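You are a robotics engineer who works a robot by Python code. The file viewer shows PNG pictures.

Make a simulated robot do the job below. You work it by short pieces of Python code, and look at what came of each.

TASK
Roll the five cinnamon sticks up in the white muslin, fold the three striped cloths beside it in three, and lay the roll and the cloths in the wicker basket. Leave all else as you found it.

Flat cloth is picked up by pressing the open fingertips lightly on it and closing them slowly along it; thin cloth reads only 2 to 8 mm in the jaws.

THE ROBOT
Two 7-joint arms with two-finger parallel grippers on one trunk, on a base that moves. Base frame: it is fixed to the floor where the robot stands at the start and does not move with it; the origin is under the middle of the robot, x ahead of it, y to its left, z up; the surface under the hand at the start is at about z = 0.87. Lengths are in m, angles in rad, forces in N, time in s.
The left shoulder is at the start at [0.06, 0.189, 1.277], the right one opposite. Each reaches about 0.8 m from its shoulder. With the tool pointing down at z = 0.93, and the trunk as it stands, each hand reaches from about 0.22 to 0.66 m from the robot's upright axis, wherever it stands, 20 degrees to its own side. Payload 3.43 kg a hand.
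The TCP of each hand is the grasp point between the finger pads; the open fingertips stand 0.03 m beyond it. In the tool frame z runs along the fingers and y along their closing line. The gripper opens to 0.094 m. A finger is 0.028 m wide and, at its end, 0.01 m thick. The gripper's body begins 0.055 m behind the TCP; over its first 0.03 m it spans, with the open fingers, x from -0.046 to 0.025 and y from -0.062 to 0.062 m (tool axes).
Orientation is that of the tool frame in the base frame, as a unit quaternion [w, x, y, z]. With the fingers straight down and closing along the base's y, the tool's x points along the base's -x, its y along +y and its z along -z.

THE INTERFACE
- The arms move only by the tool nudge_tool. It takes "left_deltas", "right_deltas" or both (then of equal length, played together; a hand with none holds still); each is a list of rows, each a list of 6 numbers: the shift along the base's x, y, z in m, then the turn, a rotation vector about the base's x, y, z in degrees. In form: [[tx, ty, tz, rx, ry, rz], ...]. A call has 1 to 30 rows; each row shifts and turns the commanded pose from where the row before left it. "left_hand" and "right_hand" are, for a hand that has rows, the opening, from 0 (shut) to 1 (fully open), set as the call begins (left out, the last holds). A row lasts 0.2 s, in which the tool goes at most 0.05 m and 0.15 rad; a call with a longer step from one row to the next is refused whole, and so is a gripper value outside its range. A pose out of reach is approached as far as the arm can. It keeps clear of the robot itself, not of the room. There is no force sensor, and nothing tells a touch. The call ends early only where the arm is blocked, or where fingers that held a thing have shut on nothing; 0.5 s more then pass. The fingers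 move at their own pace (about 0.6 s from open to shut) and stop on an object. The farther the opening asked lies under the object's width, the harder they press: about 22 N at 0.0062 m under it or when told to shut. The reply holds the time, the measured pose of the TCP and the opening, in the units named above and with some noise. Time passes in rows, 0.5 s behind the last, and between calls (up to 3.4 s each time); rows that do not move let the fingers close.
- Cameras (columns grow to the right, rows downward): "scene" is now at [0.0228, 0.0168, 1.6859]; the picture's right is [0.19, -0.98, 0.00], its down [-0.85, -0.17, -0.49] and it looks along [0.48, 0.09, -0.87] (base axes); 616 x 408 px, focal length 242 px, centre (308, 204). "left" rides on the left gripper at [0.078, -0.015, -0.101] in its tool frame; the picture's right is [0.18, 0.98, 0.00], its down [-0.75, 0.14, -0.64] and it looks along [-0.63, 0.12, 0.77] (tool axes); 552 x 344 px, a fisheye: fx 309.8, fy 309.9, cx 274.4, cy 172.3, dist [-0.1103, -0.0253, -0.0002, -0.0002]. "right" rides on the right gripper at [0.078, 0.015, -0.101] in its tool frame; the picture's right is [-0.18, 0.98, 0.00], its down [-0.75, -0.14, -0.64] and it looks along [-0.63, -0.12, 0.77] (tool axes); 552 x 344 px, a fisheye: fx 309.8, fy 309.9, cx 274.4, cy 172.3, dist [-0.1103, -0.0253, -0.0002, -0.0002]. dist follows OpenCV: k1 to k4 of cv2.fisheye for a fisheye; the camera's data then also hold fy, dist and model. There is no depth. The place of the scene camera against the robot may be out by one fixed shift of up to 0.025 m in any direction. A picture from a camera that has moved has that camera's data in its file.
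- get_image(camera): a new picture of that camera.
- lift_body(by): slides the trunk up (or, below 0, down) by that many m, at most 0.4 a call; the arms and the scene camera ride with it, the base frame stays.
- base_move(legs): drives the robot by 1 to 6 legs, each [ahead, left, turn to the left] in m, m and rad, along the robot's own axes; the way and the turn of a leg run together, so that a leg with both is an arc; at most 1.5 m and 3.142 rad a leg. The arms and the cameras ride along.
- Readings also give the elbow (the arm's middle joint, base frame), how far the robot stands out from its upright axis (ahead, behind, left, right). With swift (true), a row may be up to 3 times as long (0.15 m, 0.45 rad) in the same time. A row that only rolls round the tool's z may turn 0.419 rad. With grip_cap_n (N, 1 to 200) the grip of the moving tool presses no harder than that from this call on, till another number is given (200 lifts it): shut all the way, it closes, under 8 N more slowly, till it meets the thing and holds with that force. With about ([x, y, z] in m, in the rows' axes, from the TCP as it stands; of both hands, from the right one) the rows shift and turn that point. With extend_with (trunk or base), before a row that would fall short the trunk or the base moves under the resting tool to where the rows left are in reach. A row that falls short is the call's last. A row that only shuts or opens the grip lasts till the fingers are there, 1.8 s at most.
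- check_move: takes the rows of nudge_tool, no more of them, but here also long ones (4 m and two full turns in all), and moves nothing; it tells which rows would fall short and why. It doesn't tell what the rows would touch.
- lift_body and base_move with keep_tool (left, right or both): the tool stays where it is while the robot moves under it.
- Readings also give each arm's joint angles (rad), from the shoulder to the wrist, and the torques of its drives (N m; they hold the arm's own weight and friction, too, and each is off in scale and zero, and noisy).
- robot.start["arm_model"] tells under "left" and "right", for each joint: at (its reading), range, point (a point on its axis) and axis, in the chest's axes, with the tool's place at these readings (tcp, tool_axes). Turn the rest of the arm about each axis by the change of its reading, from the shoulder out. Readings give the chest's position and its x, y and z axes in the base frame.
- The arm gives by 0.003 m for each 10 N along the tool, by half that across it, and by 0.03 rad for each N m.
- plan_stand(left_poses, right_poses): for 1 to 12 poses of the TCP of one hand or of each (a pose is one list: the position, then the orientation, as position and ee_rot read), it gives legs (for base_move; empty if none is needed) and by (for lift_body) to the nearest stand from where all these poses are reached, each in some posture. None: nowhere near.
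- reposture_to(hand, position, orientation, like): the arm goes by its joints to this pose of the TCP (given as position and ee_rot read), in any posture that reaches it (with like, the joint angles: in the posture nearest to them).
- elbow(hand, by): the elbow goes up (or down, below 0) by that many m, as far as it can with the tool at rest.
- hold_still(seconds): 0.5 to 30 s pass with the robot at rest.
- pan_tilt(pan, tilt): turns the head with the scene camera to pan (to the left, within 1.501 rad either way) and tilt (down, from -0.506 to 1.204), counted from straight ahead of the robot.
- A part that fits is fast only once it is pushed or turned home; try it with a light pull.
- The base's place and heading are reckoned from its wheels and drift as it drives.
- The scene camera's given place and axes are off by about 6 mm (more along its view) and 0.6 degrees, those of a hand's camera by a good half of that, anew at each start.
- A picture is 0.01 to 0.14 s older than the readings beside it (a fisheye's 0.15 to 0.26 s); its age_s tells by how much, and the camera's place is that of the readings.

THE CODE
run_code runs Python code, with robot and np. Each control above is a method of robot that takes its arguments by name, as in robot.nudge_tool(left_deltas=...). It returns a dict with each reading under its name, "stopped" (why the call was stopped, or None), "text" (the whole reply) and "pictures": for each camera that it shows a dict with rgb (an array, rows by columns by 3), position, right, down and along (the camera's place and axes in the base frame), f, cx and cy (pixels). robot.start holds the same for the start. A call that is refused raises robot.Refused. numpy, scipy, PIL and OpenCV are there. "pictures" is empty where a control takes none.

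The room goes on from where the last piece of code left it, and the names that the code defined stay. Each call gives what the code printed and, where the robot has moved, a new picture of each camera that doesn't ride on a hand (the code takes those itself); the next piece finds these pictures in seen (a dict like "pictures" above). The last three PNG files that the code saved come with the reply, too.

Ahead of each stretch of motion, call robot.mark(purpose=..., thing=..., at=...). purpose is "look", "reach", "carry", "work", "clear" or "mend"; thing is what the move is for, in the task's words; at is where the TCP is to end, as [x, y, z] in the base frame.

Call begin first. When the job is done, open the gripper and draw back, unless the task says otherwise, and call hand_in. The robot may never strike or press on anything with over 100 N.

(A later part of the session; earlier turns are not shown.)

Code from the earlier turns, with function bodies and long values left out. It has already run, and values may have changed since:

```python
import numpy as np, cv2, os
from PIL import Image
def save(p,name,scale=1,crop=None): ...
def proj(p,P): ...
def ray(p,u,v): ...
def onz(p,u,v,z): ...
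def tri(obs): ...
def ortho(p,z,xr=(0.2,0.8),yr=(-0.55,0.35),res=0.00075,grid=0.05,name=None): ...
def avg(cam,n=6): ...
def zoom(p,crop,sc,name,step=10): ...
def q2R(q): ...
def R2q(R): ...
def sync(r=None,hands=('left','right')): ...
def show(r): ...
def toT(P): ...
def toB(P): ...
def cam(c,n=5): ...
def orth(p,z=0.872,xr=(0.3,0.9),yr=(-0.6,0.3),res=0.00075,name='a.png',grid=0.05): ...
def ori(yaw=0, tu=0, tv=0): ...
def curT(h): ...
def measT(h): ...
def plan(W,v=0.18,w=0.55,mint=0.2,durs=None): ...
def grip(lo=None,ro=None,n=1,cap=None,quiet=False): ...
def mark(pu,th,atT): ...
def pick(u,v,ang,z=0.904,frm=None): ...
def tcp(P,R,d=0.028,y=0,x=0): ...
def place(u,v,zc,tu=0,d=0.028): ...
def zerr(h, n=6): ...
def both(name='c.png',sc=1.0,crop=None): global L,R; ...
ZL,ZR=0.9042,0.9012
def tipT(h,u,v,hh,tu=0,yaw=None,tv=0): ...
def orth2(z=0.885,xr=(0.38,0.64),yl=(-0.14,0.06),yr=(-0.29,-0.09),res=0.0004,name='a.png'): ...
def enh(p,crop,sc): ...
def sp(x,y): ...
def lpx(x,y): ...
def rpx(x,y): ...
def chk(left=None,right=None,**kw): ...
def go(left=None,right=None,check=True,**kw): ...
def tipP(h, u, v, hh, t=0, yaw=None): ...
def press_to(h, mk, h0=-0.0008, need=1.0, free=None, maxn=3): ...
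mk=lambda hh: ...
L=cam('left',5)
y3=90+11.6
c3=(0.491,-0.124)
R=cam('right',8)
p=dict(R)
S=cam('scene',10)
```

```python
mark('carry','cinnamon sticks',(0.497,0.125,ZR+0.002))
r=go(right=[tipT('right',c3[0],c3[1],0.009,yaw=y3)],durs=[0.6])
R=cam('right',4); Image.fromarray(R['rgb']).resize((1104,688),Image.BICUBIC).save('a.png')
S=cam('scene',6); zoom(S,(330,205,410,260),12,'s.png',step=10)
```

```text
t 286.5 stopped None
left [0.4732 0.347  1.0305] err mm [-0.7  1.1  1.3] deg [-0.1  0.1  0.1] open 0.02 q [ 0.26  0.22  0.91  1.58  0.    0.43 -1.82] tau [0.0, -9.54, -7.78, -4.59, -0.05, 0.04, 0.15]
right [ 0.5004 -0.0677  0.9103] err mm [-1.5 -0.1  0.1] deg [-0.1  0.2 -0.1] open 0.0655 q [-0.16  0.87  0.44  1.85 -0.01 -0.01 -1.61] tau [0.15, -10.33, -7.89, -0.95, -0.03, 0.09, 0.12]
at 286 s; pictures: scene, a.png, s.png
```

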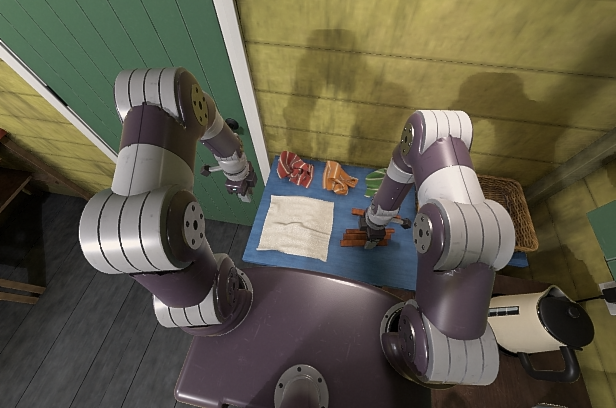

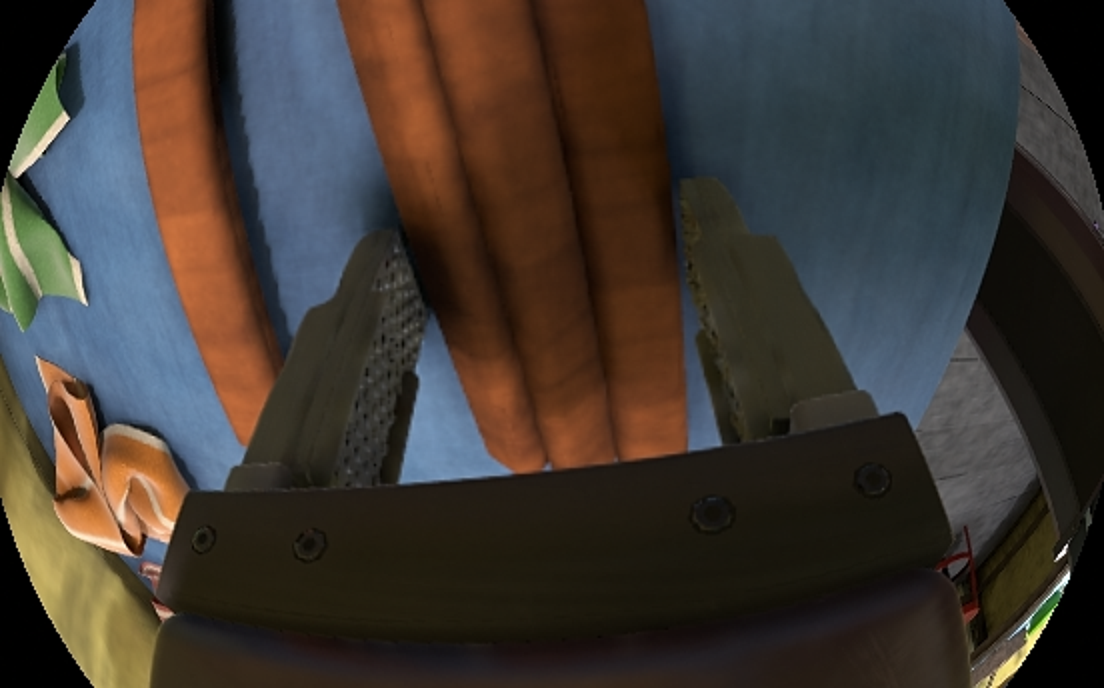

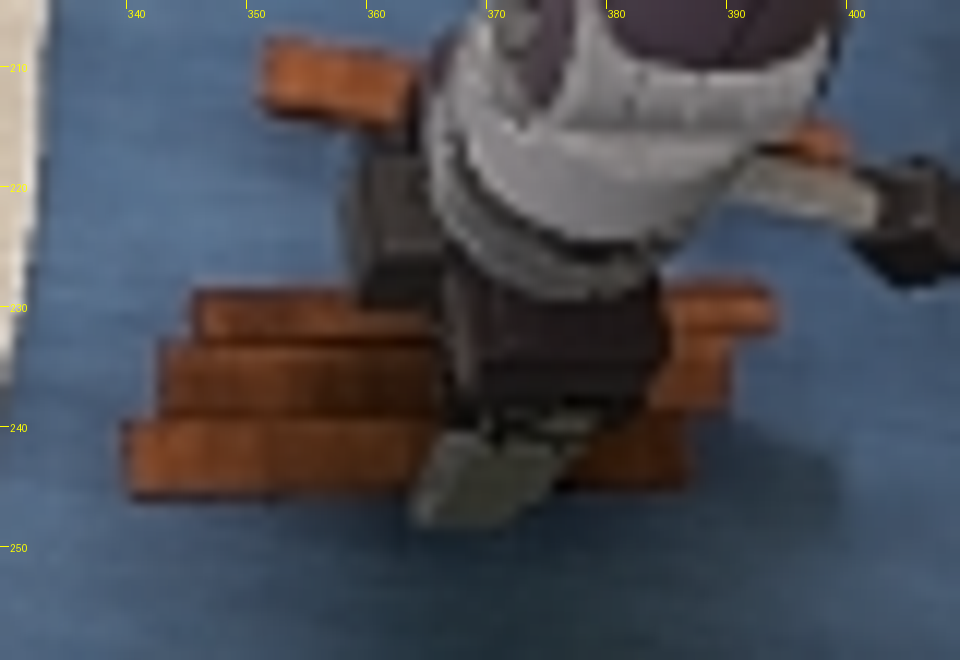

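```python
cc=(0.584,-0.146)
mark('reach','cinnamon sticks',(cc[0],cc[1],ZR+0.001))
go(right=[tipT('right',c3[0],c3[1],0.034,yaw=y3),tipT('right',0.53,-0.135,0.044,yaw=96)],ro=0.072,cap=20,v=0.15,quiet=True)
go(right=[tipT('right',cc[0],cc[1],0.036,yaw=90)],ro=0.044,v=0.15)
R=cam('right',4)
orth(R,z=0.8712+0.019,xr=(0.46,0.64),yr=(-0.24,-0.02),res=0.00025,name='b.png',grid=0.02)
```

```text
t 288.4 stopped None
left [0.4733 0.347  1.0307] err mm [-0.6  1.1  1.5] deg [-0.1  0.1  0.1] open 0.02 q [ 0.26  0.22  0.91  1.58  0.    0.43 -1.83] tau [0.21, -10.13, -7.43, -4.27, -0.03, 0.04, 0.16]
right [ 0.5963 -0.0799  0.9371] err mm [-0.5 -0.9 -0.1] deg [-0.   0.3 -0. ] open 0.0436 q [-0.07  0.95  0.28  1.6   0.    0.31 -1.52] tau [0.54, -13.46, -8.96, -2.28, 0.02, 0.04, 0.07]
at 288 s; pictures: scene, b.png
```

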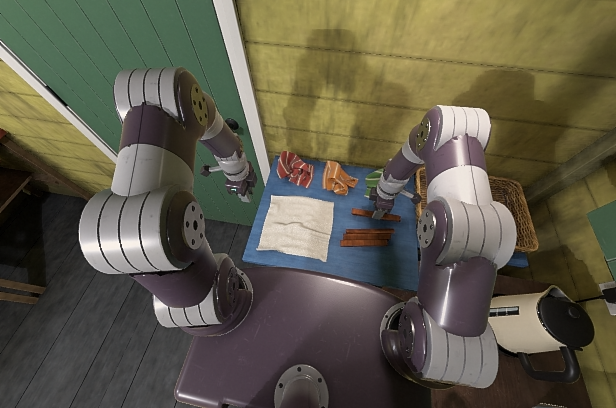

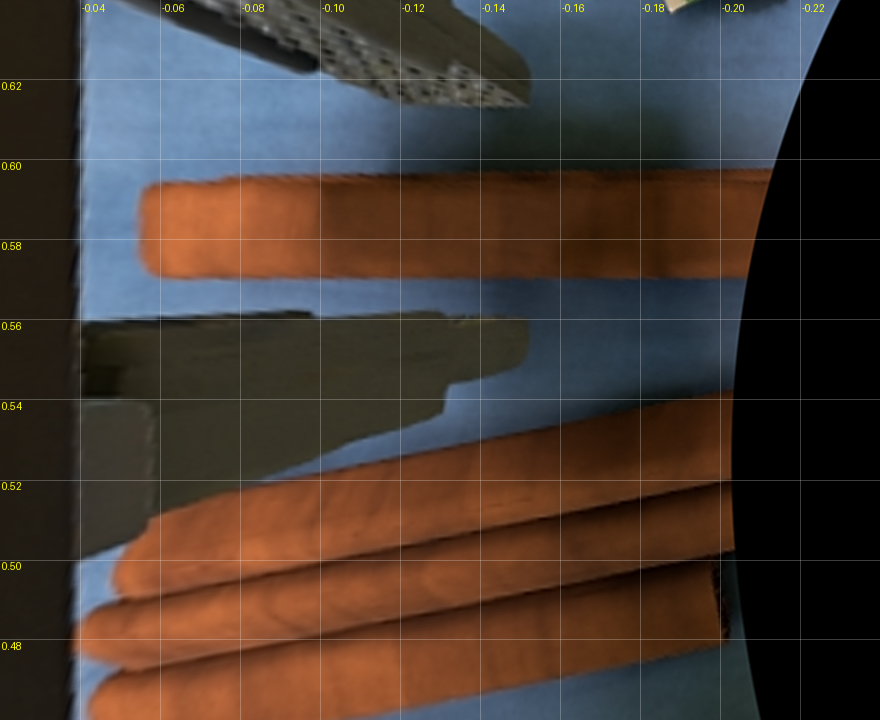

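```python
cc=(0.5835,-0.146)
go(right=[tipT('right',cc[0],cc[1],0.0,yaw=90)],v=0.08,quiet=True)
r=grip(ro=0.0,cap=10,n=2)
R=cam('right',3); Image.fromarray(R['rgb']).resize((1104,688),Image.BICUBIC).save('a.png')
if 0.021<r['right_opening']<0.026:
    mark('carry','cinnamon sticks',(0.526,0.119,ZR+0.002))
    r=go(right=[tipT('right',cc[0],cc[1]+0.02,0.028,yaw=90)],durs=[0.6])
    R=cam('right',3); Image.fromarray(R['rgb']).resize((1104,688),Image.BICUBIC).save('b.png')
```

```text
t 290.9 stopped None
left [0.4731 0.347  1.0308] err mm [-0.8  1.1  1.6] deg [-0.1  0.1  0.1] open 0.02 q [ 0.26  0.22  0.91  1.58  0.    0.43 -1.83] tau [-0.15, -9.4, -7.94, -4.54, -0.05, 0.11, 0.19]
right [ 0.5953 -0.079   0.9015] err mm [-1.   0.   0.3] deg [-0.1  0.2 -0. ] open 0.0236 q [-0.07  1.04  0.3   1.53 -0.    0.27 -1.51] tau [0.54, -12.71, -9.19, -2.55, -0.04, 0.05, 0.09]
t 292.0 stopped None
left [0.4733 0.3471 1.0307] err mm [-0.6  1.2  1.5] deg [-0.1  0.1  0.1] open 0.02 q [ 0.26  0.22  0.91  1.58  0.    0.43 -1.82] tau [0.06, -9.42, -7.91, -4.45, -0.03, 0.09, 0.13]
right [ 0.5935 -0.06    0.9294] err mm [-0.5 -0.9  0.2] deg [-0.1  0.2 -0. ] open 0.0236 q [-0.12  0.97  0.29  1.58 -0.    0.31 -1.46] tau [0.17, -12.81, -9.86, -2.46, 0.03, -0.06, 0.02]
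at 292 s; pictures: scene, a.png, b.png
```

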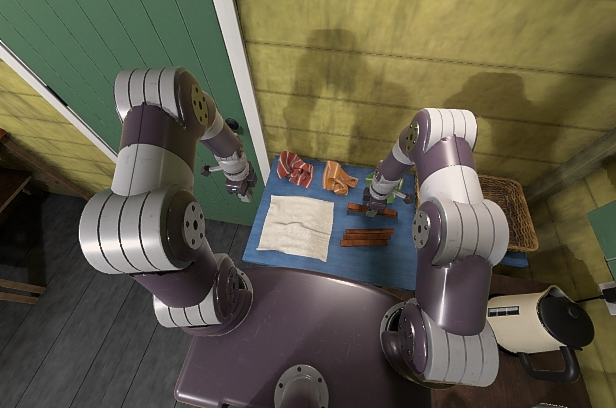

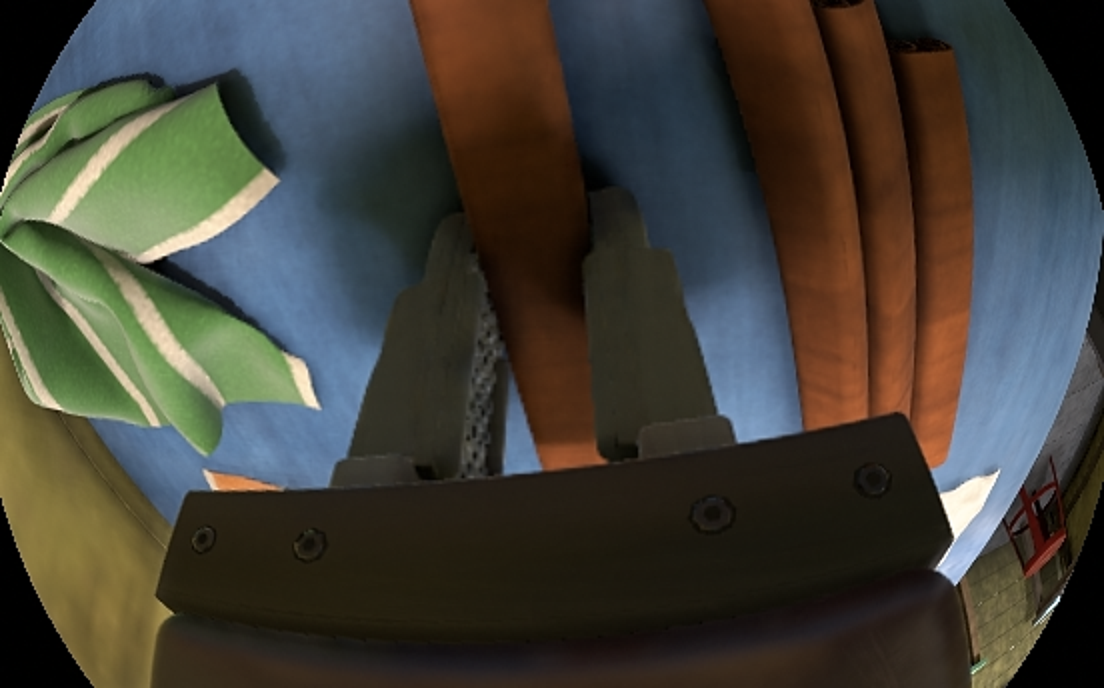

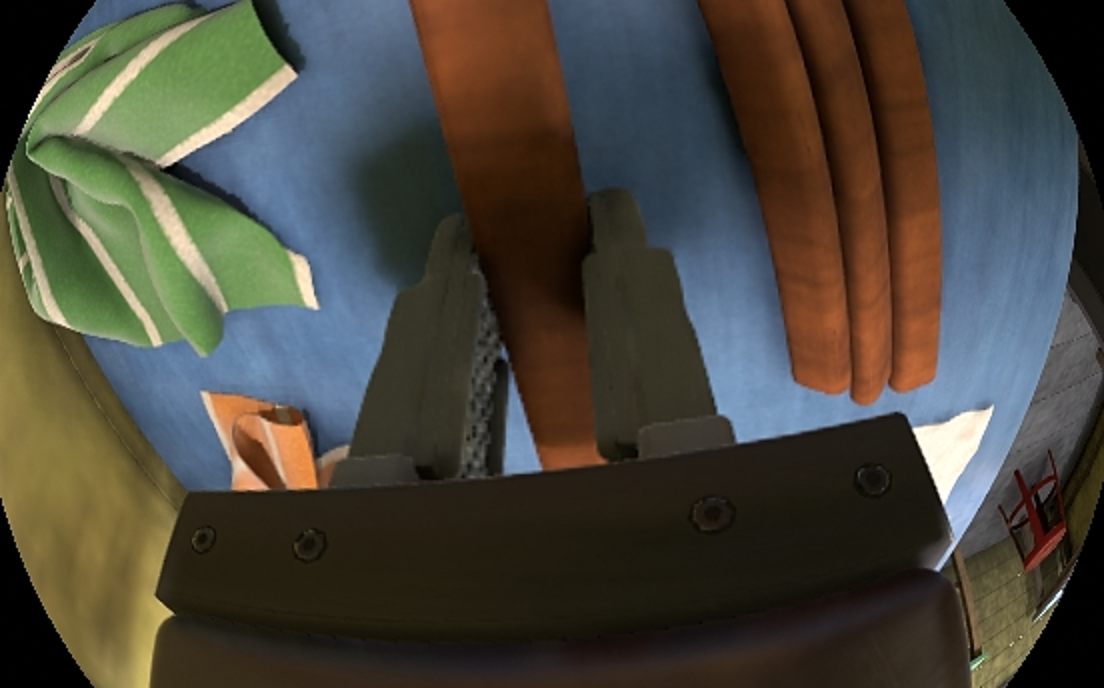

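```python
SK=9.0
nrm=np.array([np.cos(np.radians(SK)),np.sin(np.radians(SK))]); axl=np.array([-np.sin(np.radians(SK)),np.cos(np.radians(SK))])
G0=np.array([0.514,0.123])
def XA(x,a): return G0+x*nrm+a*axl
p1=XA(0.012,-0.0065)
r=go(right=[tipT('right',0.572,-0.03,0.03,yaw=93),tipT('right',p1[0],p1[1],0.018,yaw=90+SK)],v=0.18)
both('c.png',1.4)
orth(R,z=0.8722,xr=(0.36,0.66),yr=(-0.02,0.26),res=0.0003,name='b.png',grid=0.02)
print(zerr('right'))
```

```text
t 294.7 stopped None
left [0.4733 0.3477 1.0303] err mm [-0.6  1.8  1.1] deg [-0.2  0.1  0.1] open 0.02 q [ 0.26  0.22  0.91  1.58  0.    0.43 -1.82] tau [-0.08, -9.3, -7.74, -4.61, -0.1, 0.07, 0.18]
right [0.51   0.1769 0.9197] err mm [-0.1 -0.4  0.5] deg [-0.1  0.4 -0.3] open 0.0236 q [-0.7   1.1   0.23  1.36  0.01  0.45 -1.04] tau [0.65, -13.89, -11.12, -2.93, 0.06, -0.04, 0.08]
[1.9 1.  1.5]
at 295 s; pictures: scene, c.png, b.png
```

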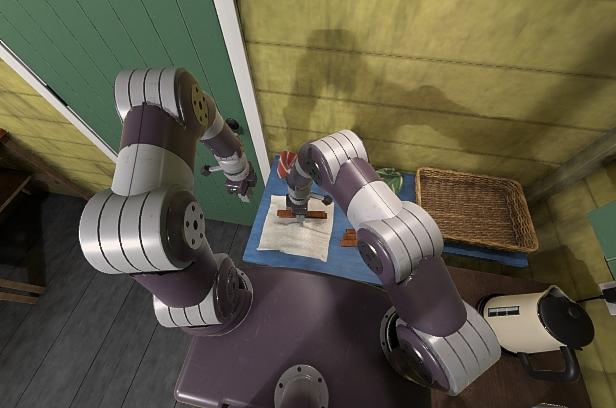

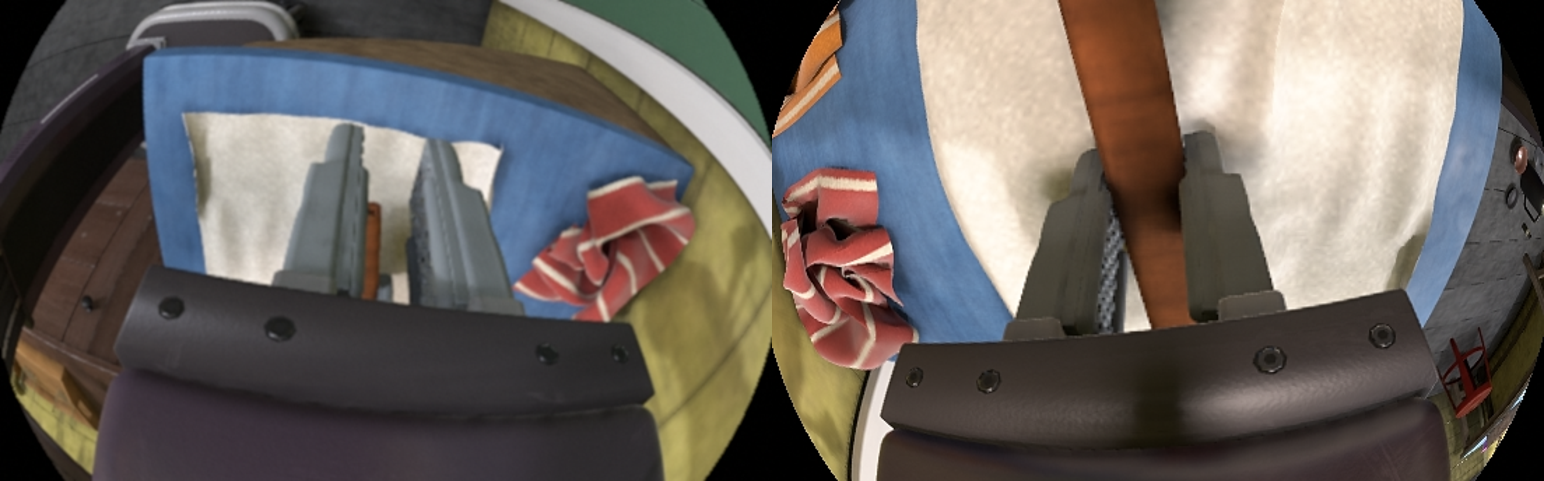

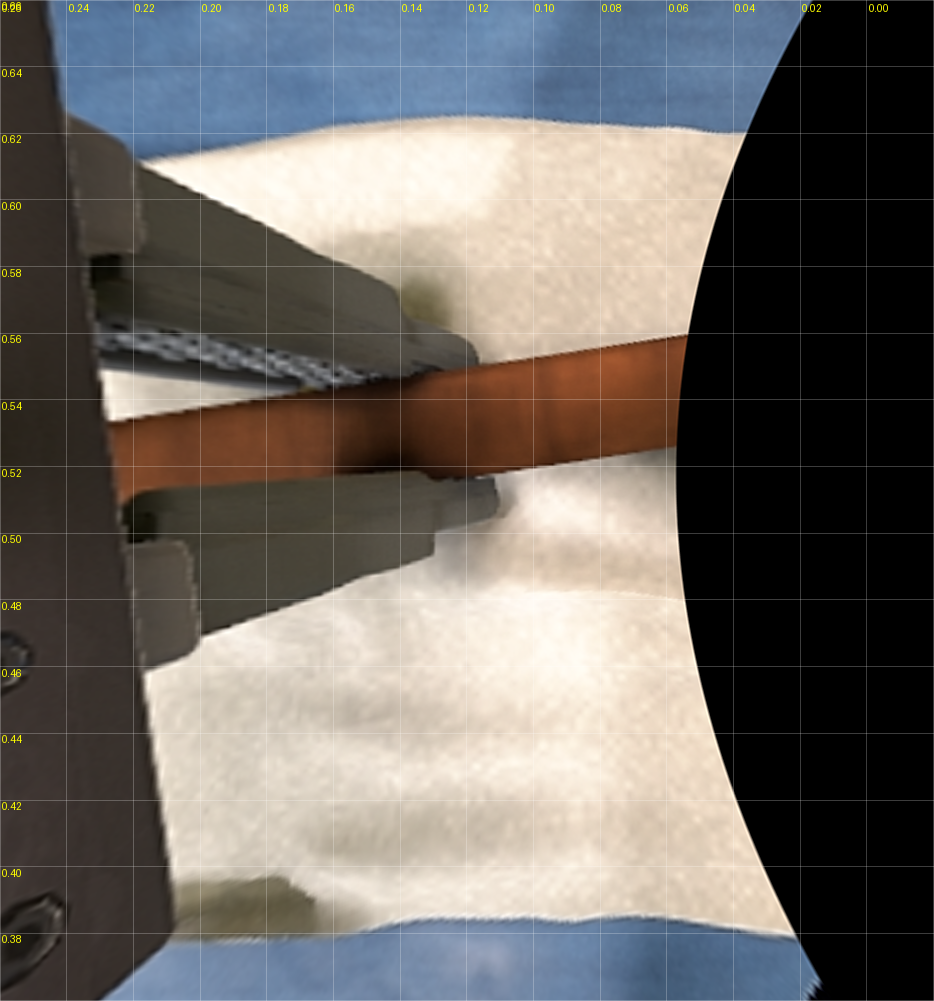

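```python
G0=np.array([0.520,0.123]); p1=XA(0.012,-0.0065)
mk=lambda h: tipT('right',p1[0],p1[1],h,yaw=90+SK)
go(right=[mk(0.006)],durs=[0.4],quiet=True); f=zerr('right',6); print(f)
go(right=[mk(0.0015)],durs=[0.3],quiet=True); print(zerr('right',6))
R=cam('right',3); Image.fromarray(R['rgb']).resize((1104,688),Image.BICUBIC).save('a.png')
```

```text
[1.6 0.3 0.8]
[1.5 0.5 0.8]
at 296 s; pictures: scene, a.png
```

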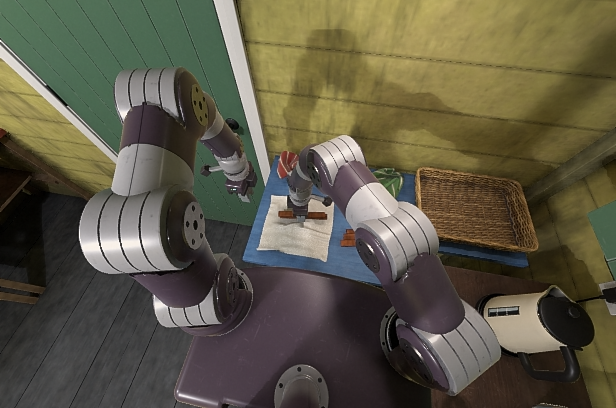

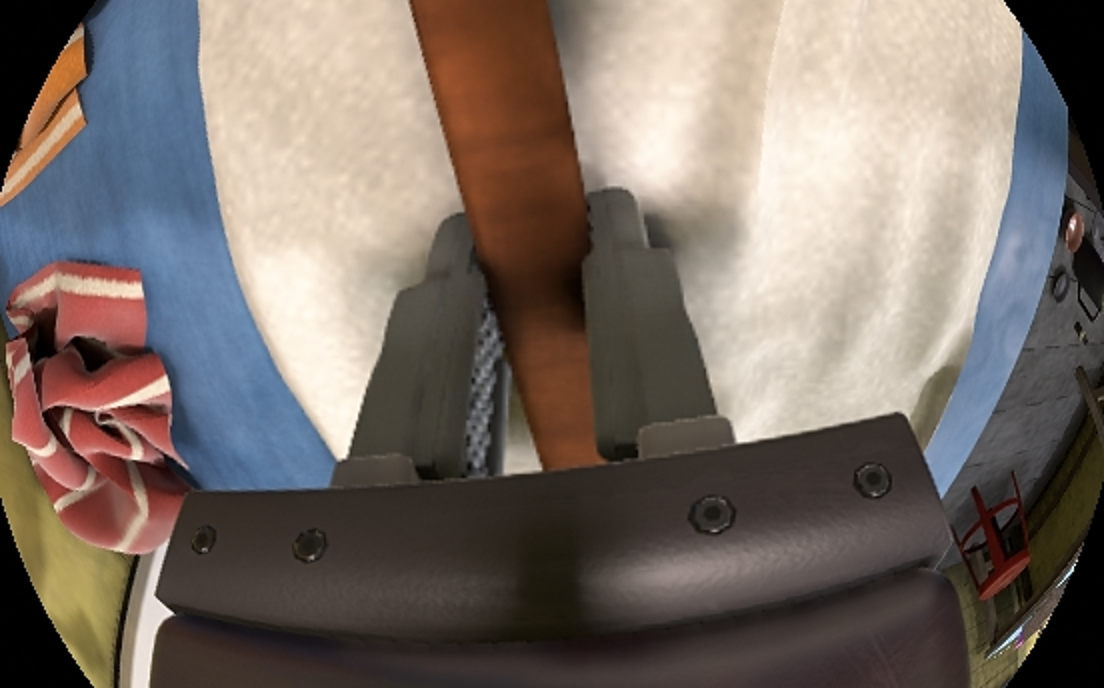

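```python
go(right=[mk(-0.0005)],durs=[0.2],quiet=True); e=zerr('right',6); print(e)
if e[2]<1.2:
    go(right=[mk(-0.0018)],durs=[0.2],quiet=True); e=zerr('right',6); print(e)
mark('clear','cinnamon sticks',(p1[0],p1[1],ZR+0.04))
grip(ro=0.036,cap=10,n=2,quiet=True)
R=cam('right',3); Image.fromarray(R['rgb']).resize((1104,688),Image.BICUBIC).save('a.png')
```

```text
[1.2 0.2 1.7]
at 299 s; pictures: scene, a.png
```

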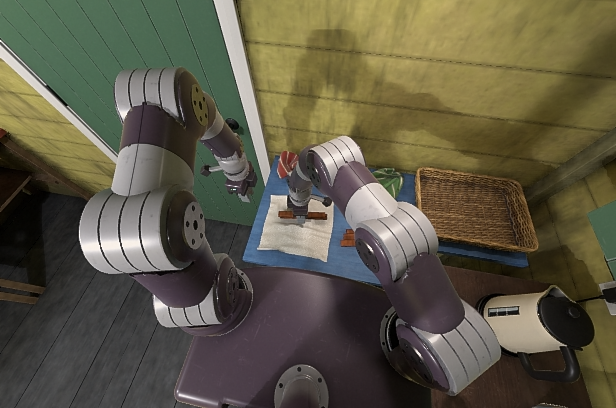

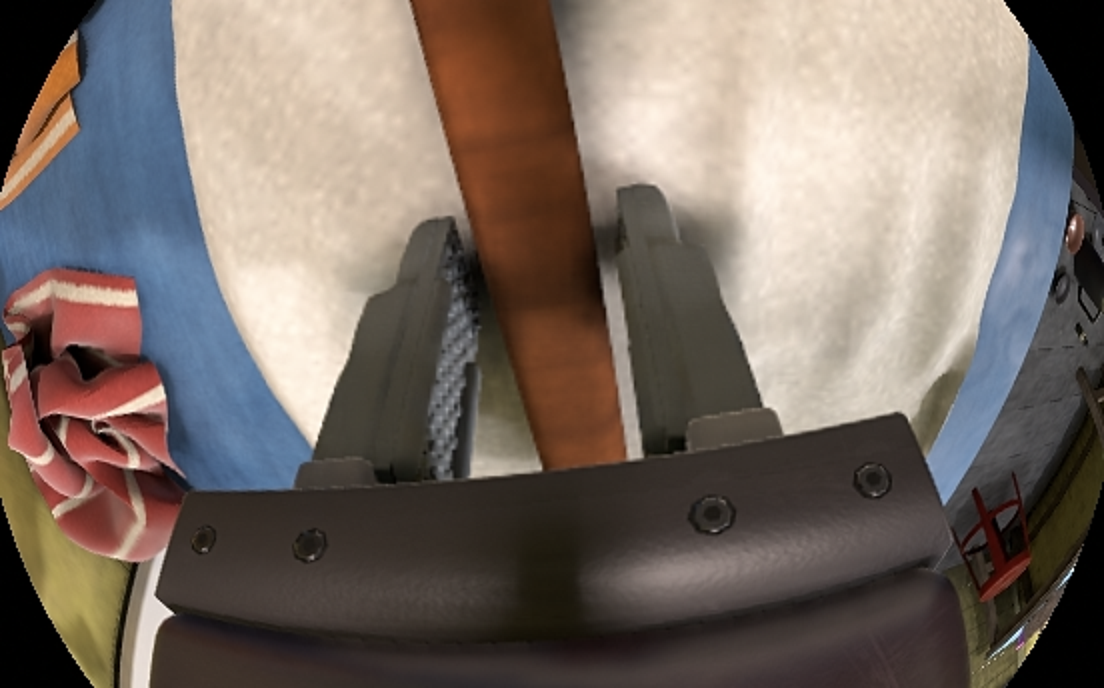

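```python
go(right=[tipT('right',p1[0],p1[1],0.04,yaw=90+SK)],durs=[0.5],cap=20,quiet=True)
mark('reach','cinnamon sticks',(0.446,-0.027,ZL))
r=go(left=[tipT('left',0.48,0.19,0.08,yaw=-85),tipT('left',0.443,-0.012,0.035,yaw=-78.4)],
     right=[tipT('right',0.535,-0.03,0.06,yaw=100),tipT('right',0.54,-0.235,0.06,yaw=101.6)],lo=0.036,ro=0.036,v=0.2)
both('c.png',1.4)
orth(L,z=0.8742+0.0064,xr=(0.40,0.56),yr=(-0.14,0.06),res=0.00025,name='a.png',grid=0.02)
S=cam('scene',8); orth(S,z=0.873,xr=(0.32,0.72),yr=(-0.32,0.32),res=0.0006,name='b.png')
```

```text
t 302.4 stopped None
left [0.4401 0.0388 0.9409] err mm [-1.4  0.6  1.7] deg [0.4 0.3 0.1] open 0.0358 q [-0.69  0.5   0.96  1.42 -0.01  0.26 -0.66] tau [0.11, -10.89, -7.02, -3.69, -0.08, 0.02, 0.18]
right [ 0.5623 -0.1746  0.9614] err mm [-0.8 -2.2  0.2] deg [ 0.1  0.3 -0.3] open 0.0365 q [ 0.17  0.76  0.41  1.73  0.01  0.24 -1.96] tau [1.17, -10.79, -9.8, -2.25, -0.02, 0.05, 0.14]
at 302 s; pictures: scene, c.png, a.png, b.png
```

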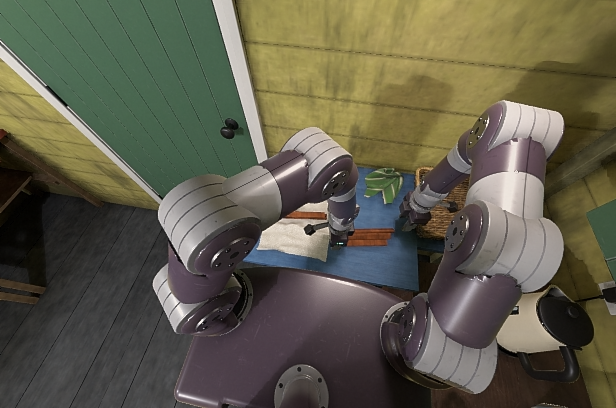

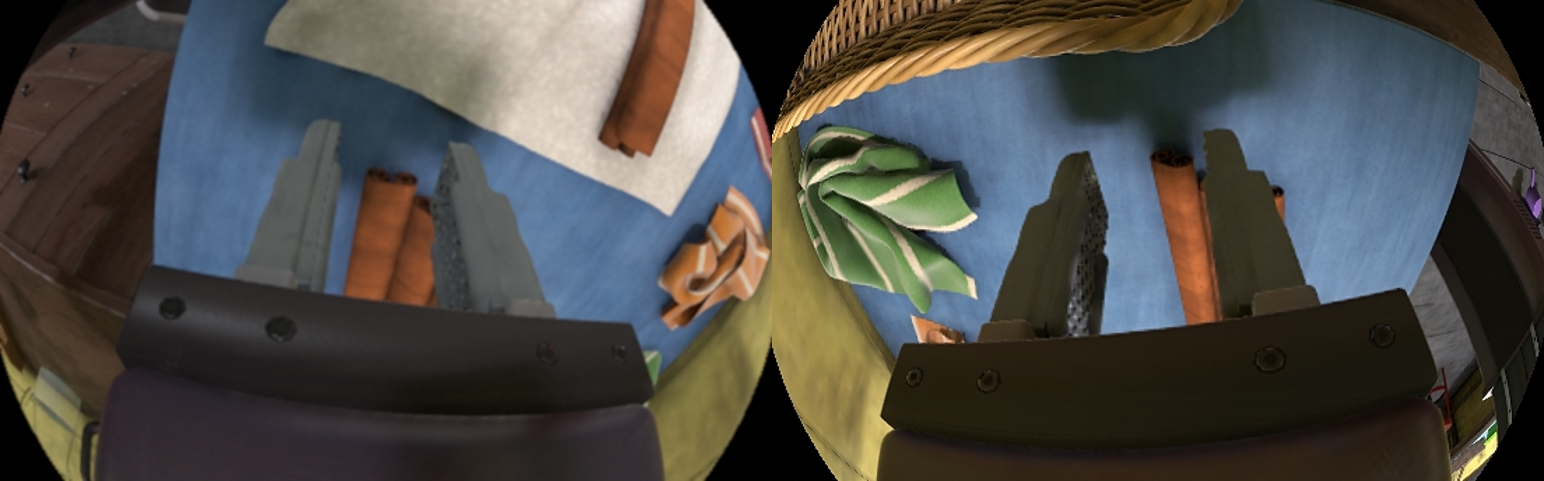

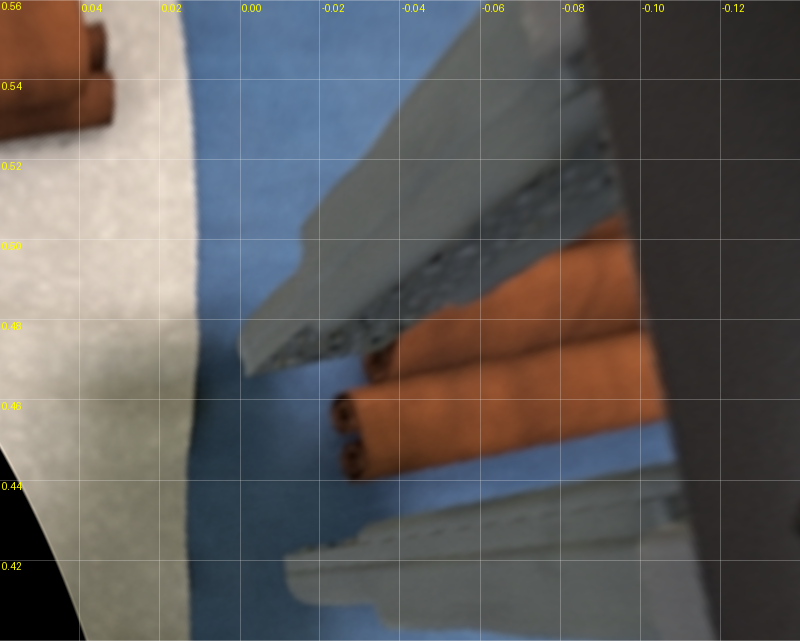

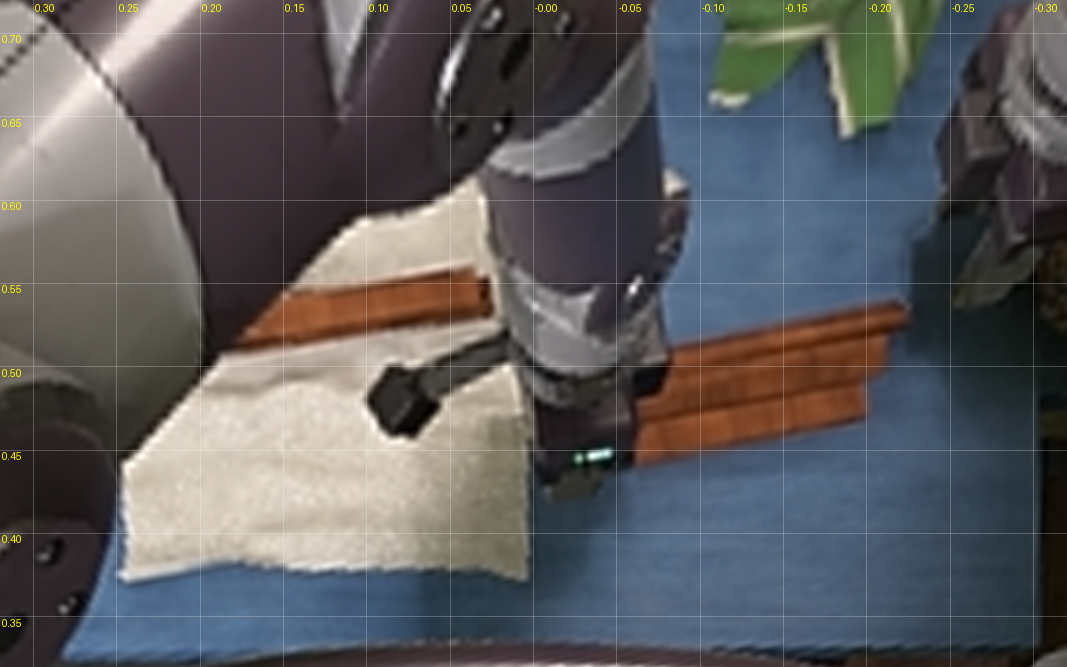

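```python
ax3=np.array([-np.sin(np.radians(11.6)),np.cos(np.radians(11.6))])
e=np.array([0.451,-0.027])+ax3*0.009
r=go(left=[tipT('left',e[0],e[1],0.0,yaw=-78.4)],v=0.08)
L=cam('left',5)
orth(L,z=0.8742+0.005,xr=(0.41,0.51),yr=(-0.09,0.03),res=0.00012,name='a.png',grid=0.01)
print(zerr('left'))
```

```text
t 304.1 stopped None
left [0.4474 0.0342 0.9063] err mm [-1.   1.4  2.1] deg [0.2 0.3 0.5] open 0.0358 q [-0.69  0.63  0.96  1.32  0.    0.23 -0.66] tau [0.16, -11.59, -6.77, -3.34, -0.03, 0.06, 0.13]
right [ 0.5629 -0.1754  0.9608] err mm [-0.2 -3.  -0.4] deg [ 0.1  0.3 -0.3] open 0.0365 q [ 0.18  0.76  0.41  1.73  0.    0.25 -1.95] tau [0.32, -11.48, -9.35, -2.27, 0.03, 0.01, 0.17]
[-1.5  1.2  2.6]
at 304 s; pictures: scene, a.png
```

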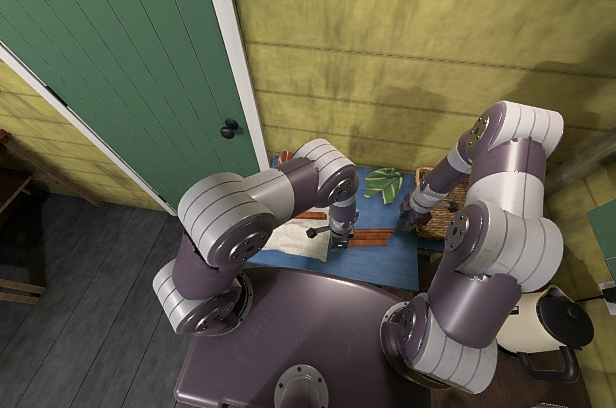

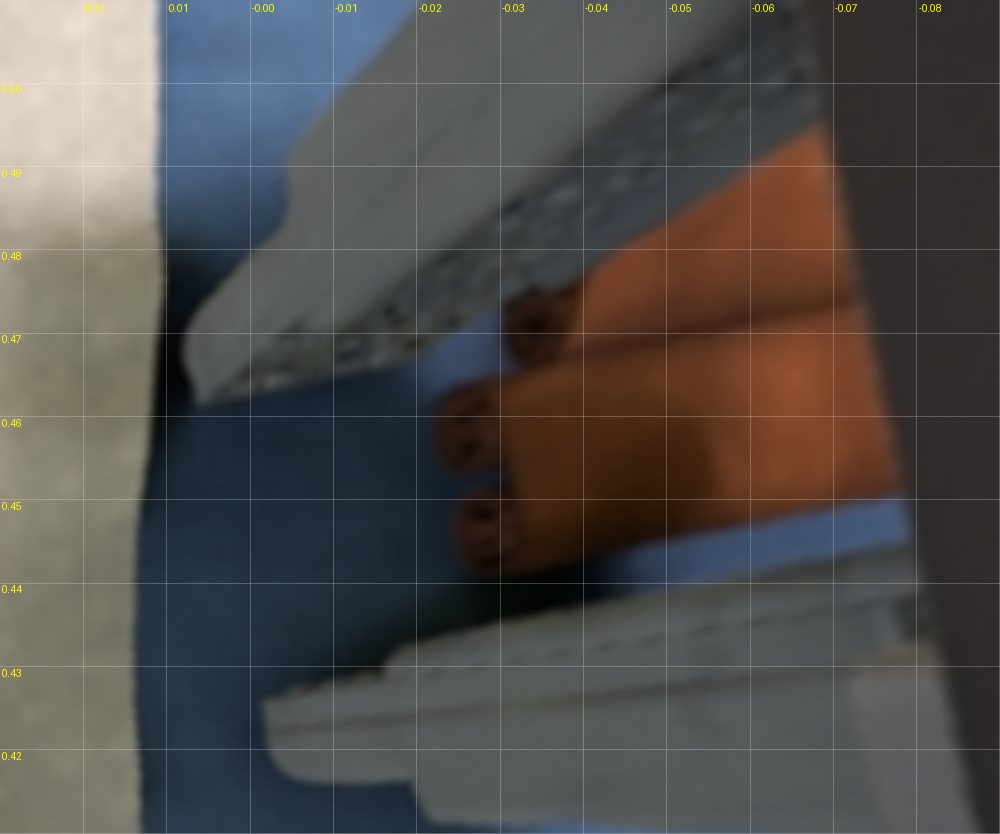

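```python
n3=np.array([ax3[1],-ax3[0]])
eC=e-ax3*0.0108+n3*0.0022
go(left=[tipT('left',eC[0],eC[1],0.0,yaw=-78.4)],durs=[0.4],quiet=True)
r=grip(lo=0.0,cap=22,n=2)
L=cam('left',4); orth(L,z=0.8742+0.005,xr=(0.41,0.51),yr=(-0.09,0.03),res=0.00012,name='a.png',grid=0.01)
if 0.02<r['left_opening']<0.026:
    mark('carry','cinnamon sticks',(0.493,0.215,ZL+0.002))
    q=eC+ax3*0.012-n3*0.004
    r=go(left=[tipT('left',q[0],q[1],0.02,yaw=-78.4)],durs=[0.6])
    both('c.png',1.4)
    S=cam('scene',6); zoom(S,(320,205,410,260),11,'s.png',step=10)
```

```text
t 305.7 stopped None
left [0.4531 0.0239 0.9061] err mm [-0.7  0.7  1.9] deg [0.2 0.3 0.5] open 0.0229 q [-0.7   0.66  0.93  1.29  0.    0.26 -0.65] tau [0.26, -11.82, -6.92, -3.65, -0.07, 0.07, 0.17]
right [ 0.5629 -0.1754  0.9608] err mm [-0.2 -3.  -0.4] deg [ 0.1  0.3 -0.3] open 0.0365 q [ 0.18  0.76  0.41  1.73  0.    0.25 -1.95] tau [0.1, -11.68, -8.93, -2.37, 0.03, -0.03, 0.07]
t 306.7 stopped None
left [0.4457 0.0345 0.9262] err mm [-0.6  1.1  2. ] deg [0.2 0.3 0.5] open 0.0229 q [-0.69  0.56  0.95  1.37  0.    0.26 -0.66] tau [0.01, -10.85, -7.3, -3.67, -0.11, 0.15, 0.21]
right [ 0.5629 -0.1753  0.9608] err mm [-0.2 -2.9 -0.4] deg [ 0.1  0.3 -0.3] open 0.0365 q [ 0.18  0.76  0.41  1.73  0.    0.25 -1.95] tau [-0.29, -11.61, -8.83, -2.03, -0.01, -0.06, 0.18]
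at 307 s; pictures: scene, a.png, c.png, s.png
```

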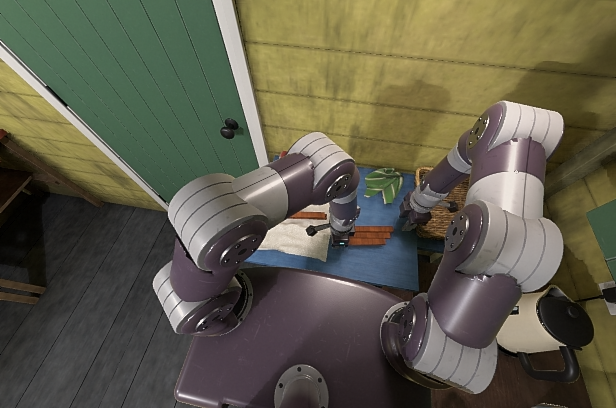

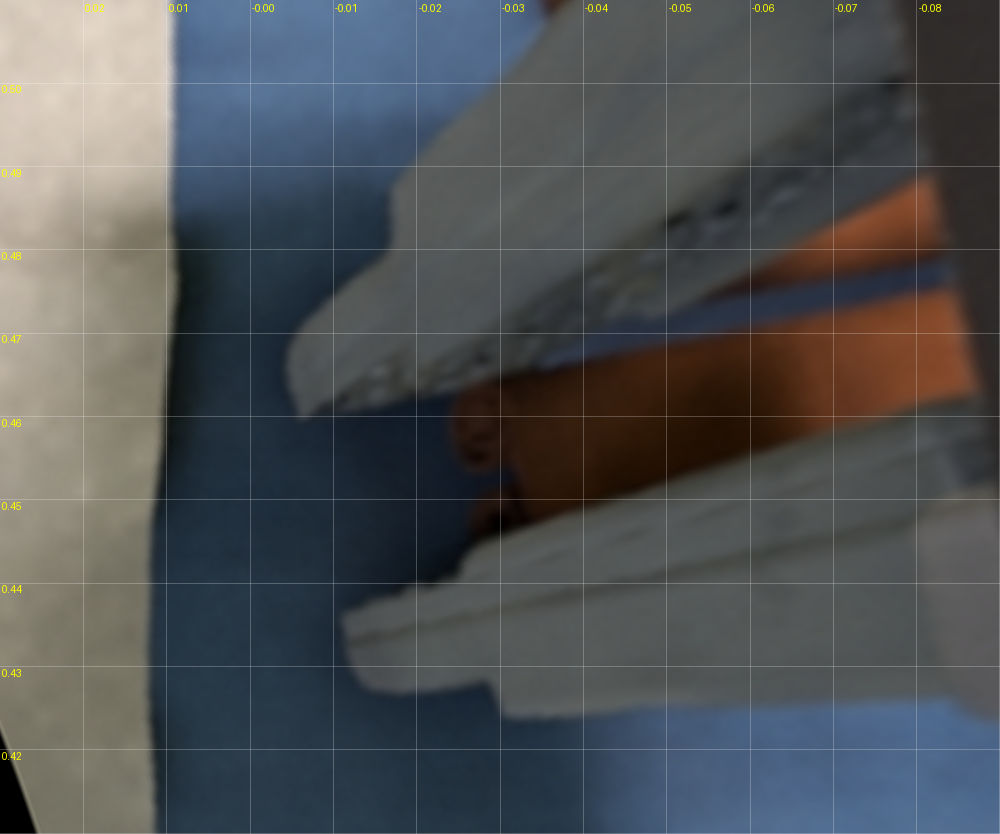

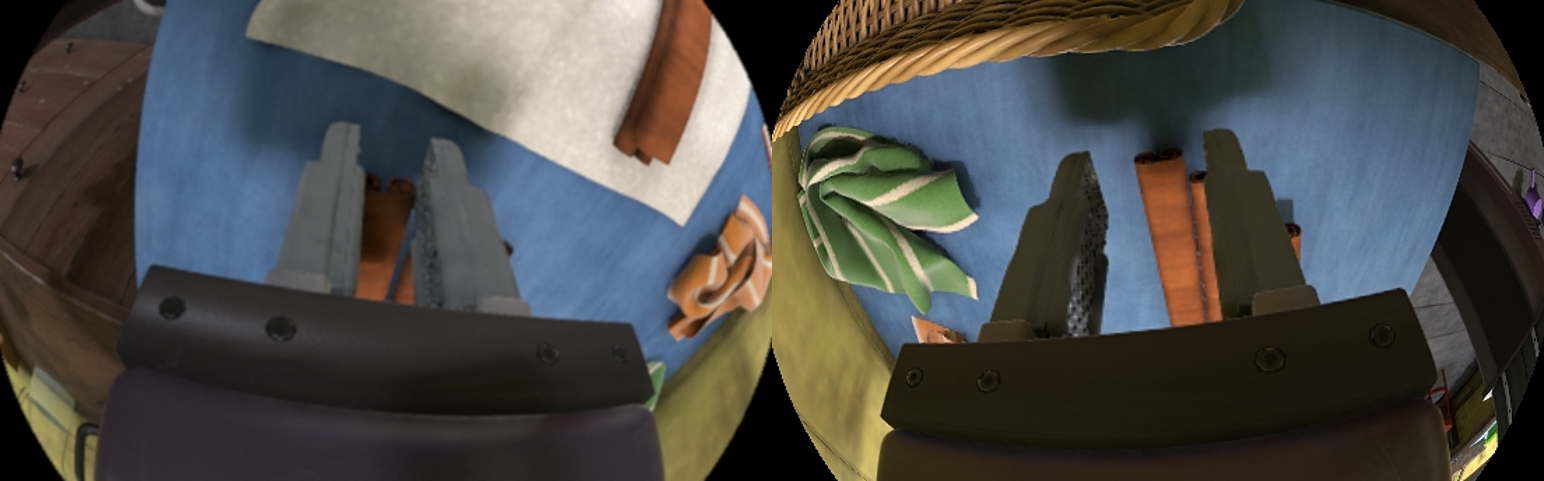

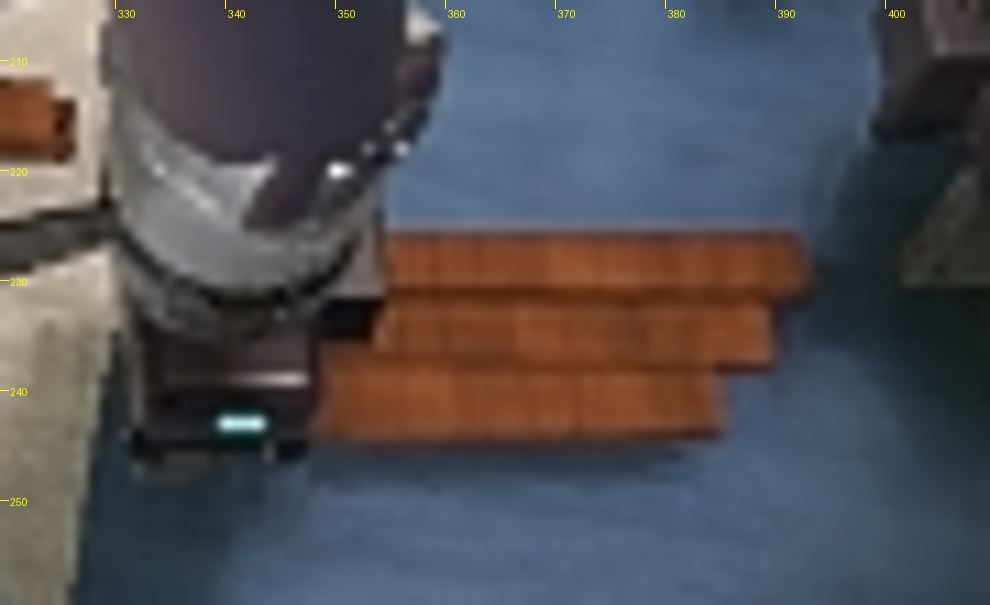

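```python
r=go(left=[tipT('left',0.458,0.11,0.026,yaw=-80),tipT('left',0.481,0.216,0.014,yaw=-90+SK)],v=0.15)
L=cam('left',5)
orth(L,z=0.8742+0.019,xr=(0.44,0.58),yr=(0.10,0.27),res=0.00016,name='a.png',grid=0.01)
S=cam('scene',8); orth(S,z=0.89,xr=(0.34,0.66),yr=(-0.05,0.30),res=0.0004,name='b.png',grid=0.02)
print(zerr('left'))
```

```text
t 308.9 stopped None
left [0.4522 0.2708 0.9205] err mm [-1.3  1.7  2.3] deg [0.  0.3 0.2] open 0.0229 q [ 0.04  0.48  1.05  1.5  -0.01  0.12 -1.44] tau [-0.42, -10.27, -6.22, -3.24, -0.1, 0.04, 0.18]
right [ 0.563  -0.1747  0.9612] err mm [-0.1 -2.3  0. ] deg [ 0.1  0.3 -0.3] open 0.0365 q [ 0.18  0.77  0.39  1.74  0.    0.24 -1.95] tau [0.1, -12.14, -8.8, -1.34, 0.0, 0.02, 0.08]
[-1.3  1.7  2.6]
at 309 s; pictures: scene, a.png, b.png
```

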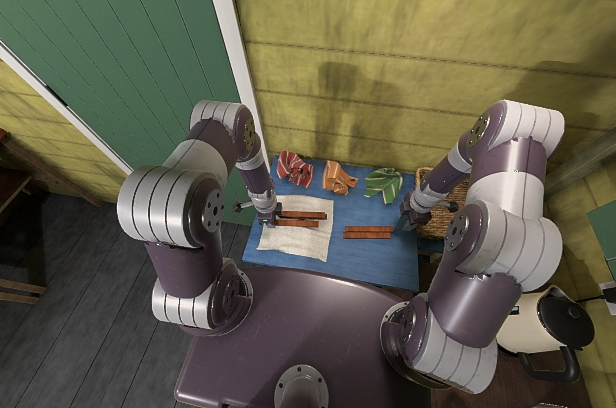

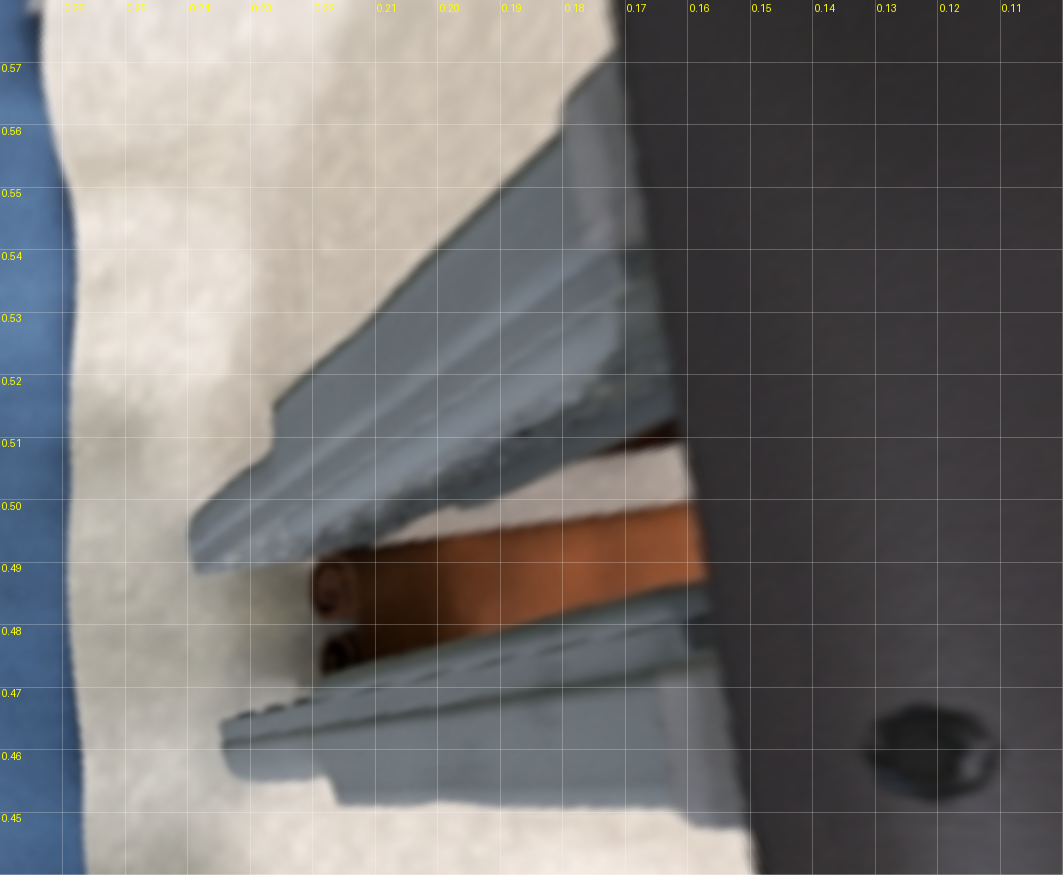

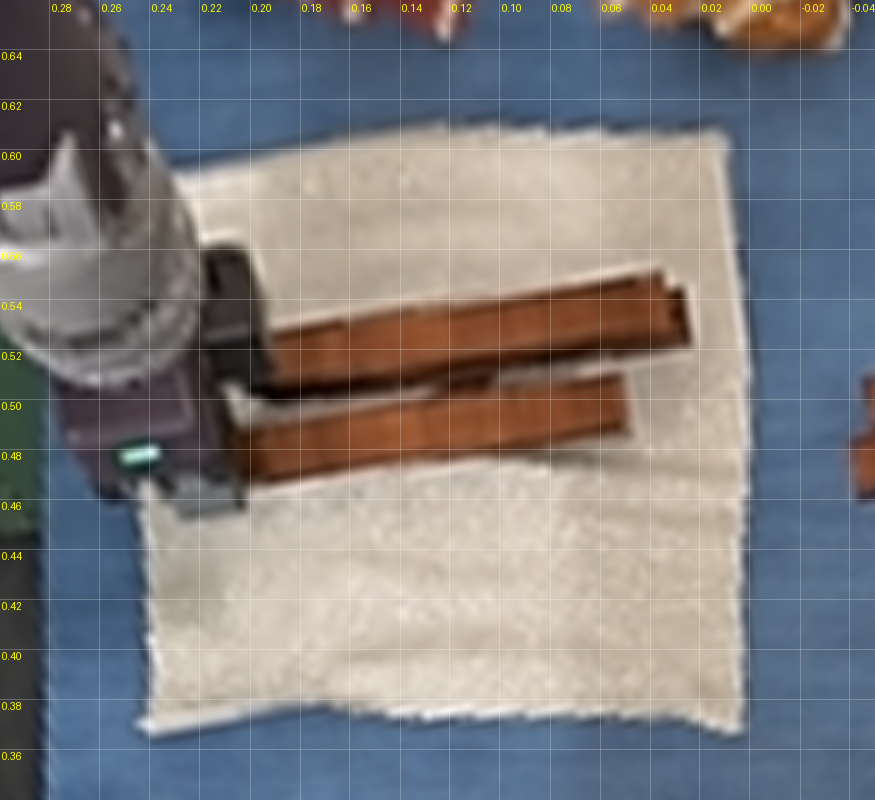

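```python
pC=np.array([0.481,0.216])+nrm*0.0125-axl*0.009
mk=lambda h: tipT('left',pC[0],pC[1],h,yaw=-90+SK+0.3)
go(left=[mk(0.008),mk(0.0005)],durs=[0.4,0.4],quiet=True); print(zerr('left'))
L=cam('left',5)
orth(L,z=0.8742+0.008,xr=(0.44,0.58),yr=(0.10,0.27),res=0.00016,name='a.png',grid=0.01)
S=cam('scene',8); orth(S,z=0.885,xr=(0.34,0.66),yr=(-0.05,0.30),res=0.0004,name='b.png',grid=0.02)
```

```text
[-2.1  1.   2.4]
at 310 s; pictures: scene, a.png, b.png
```

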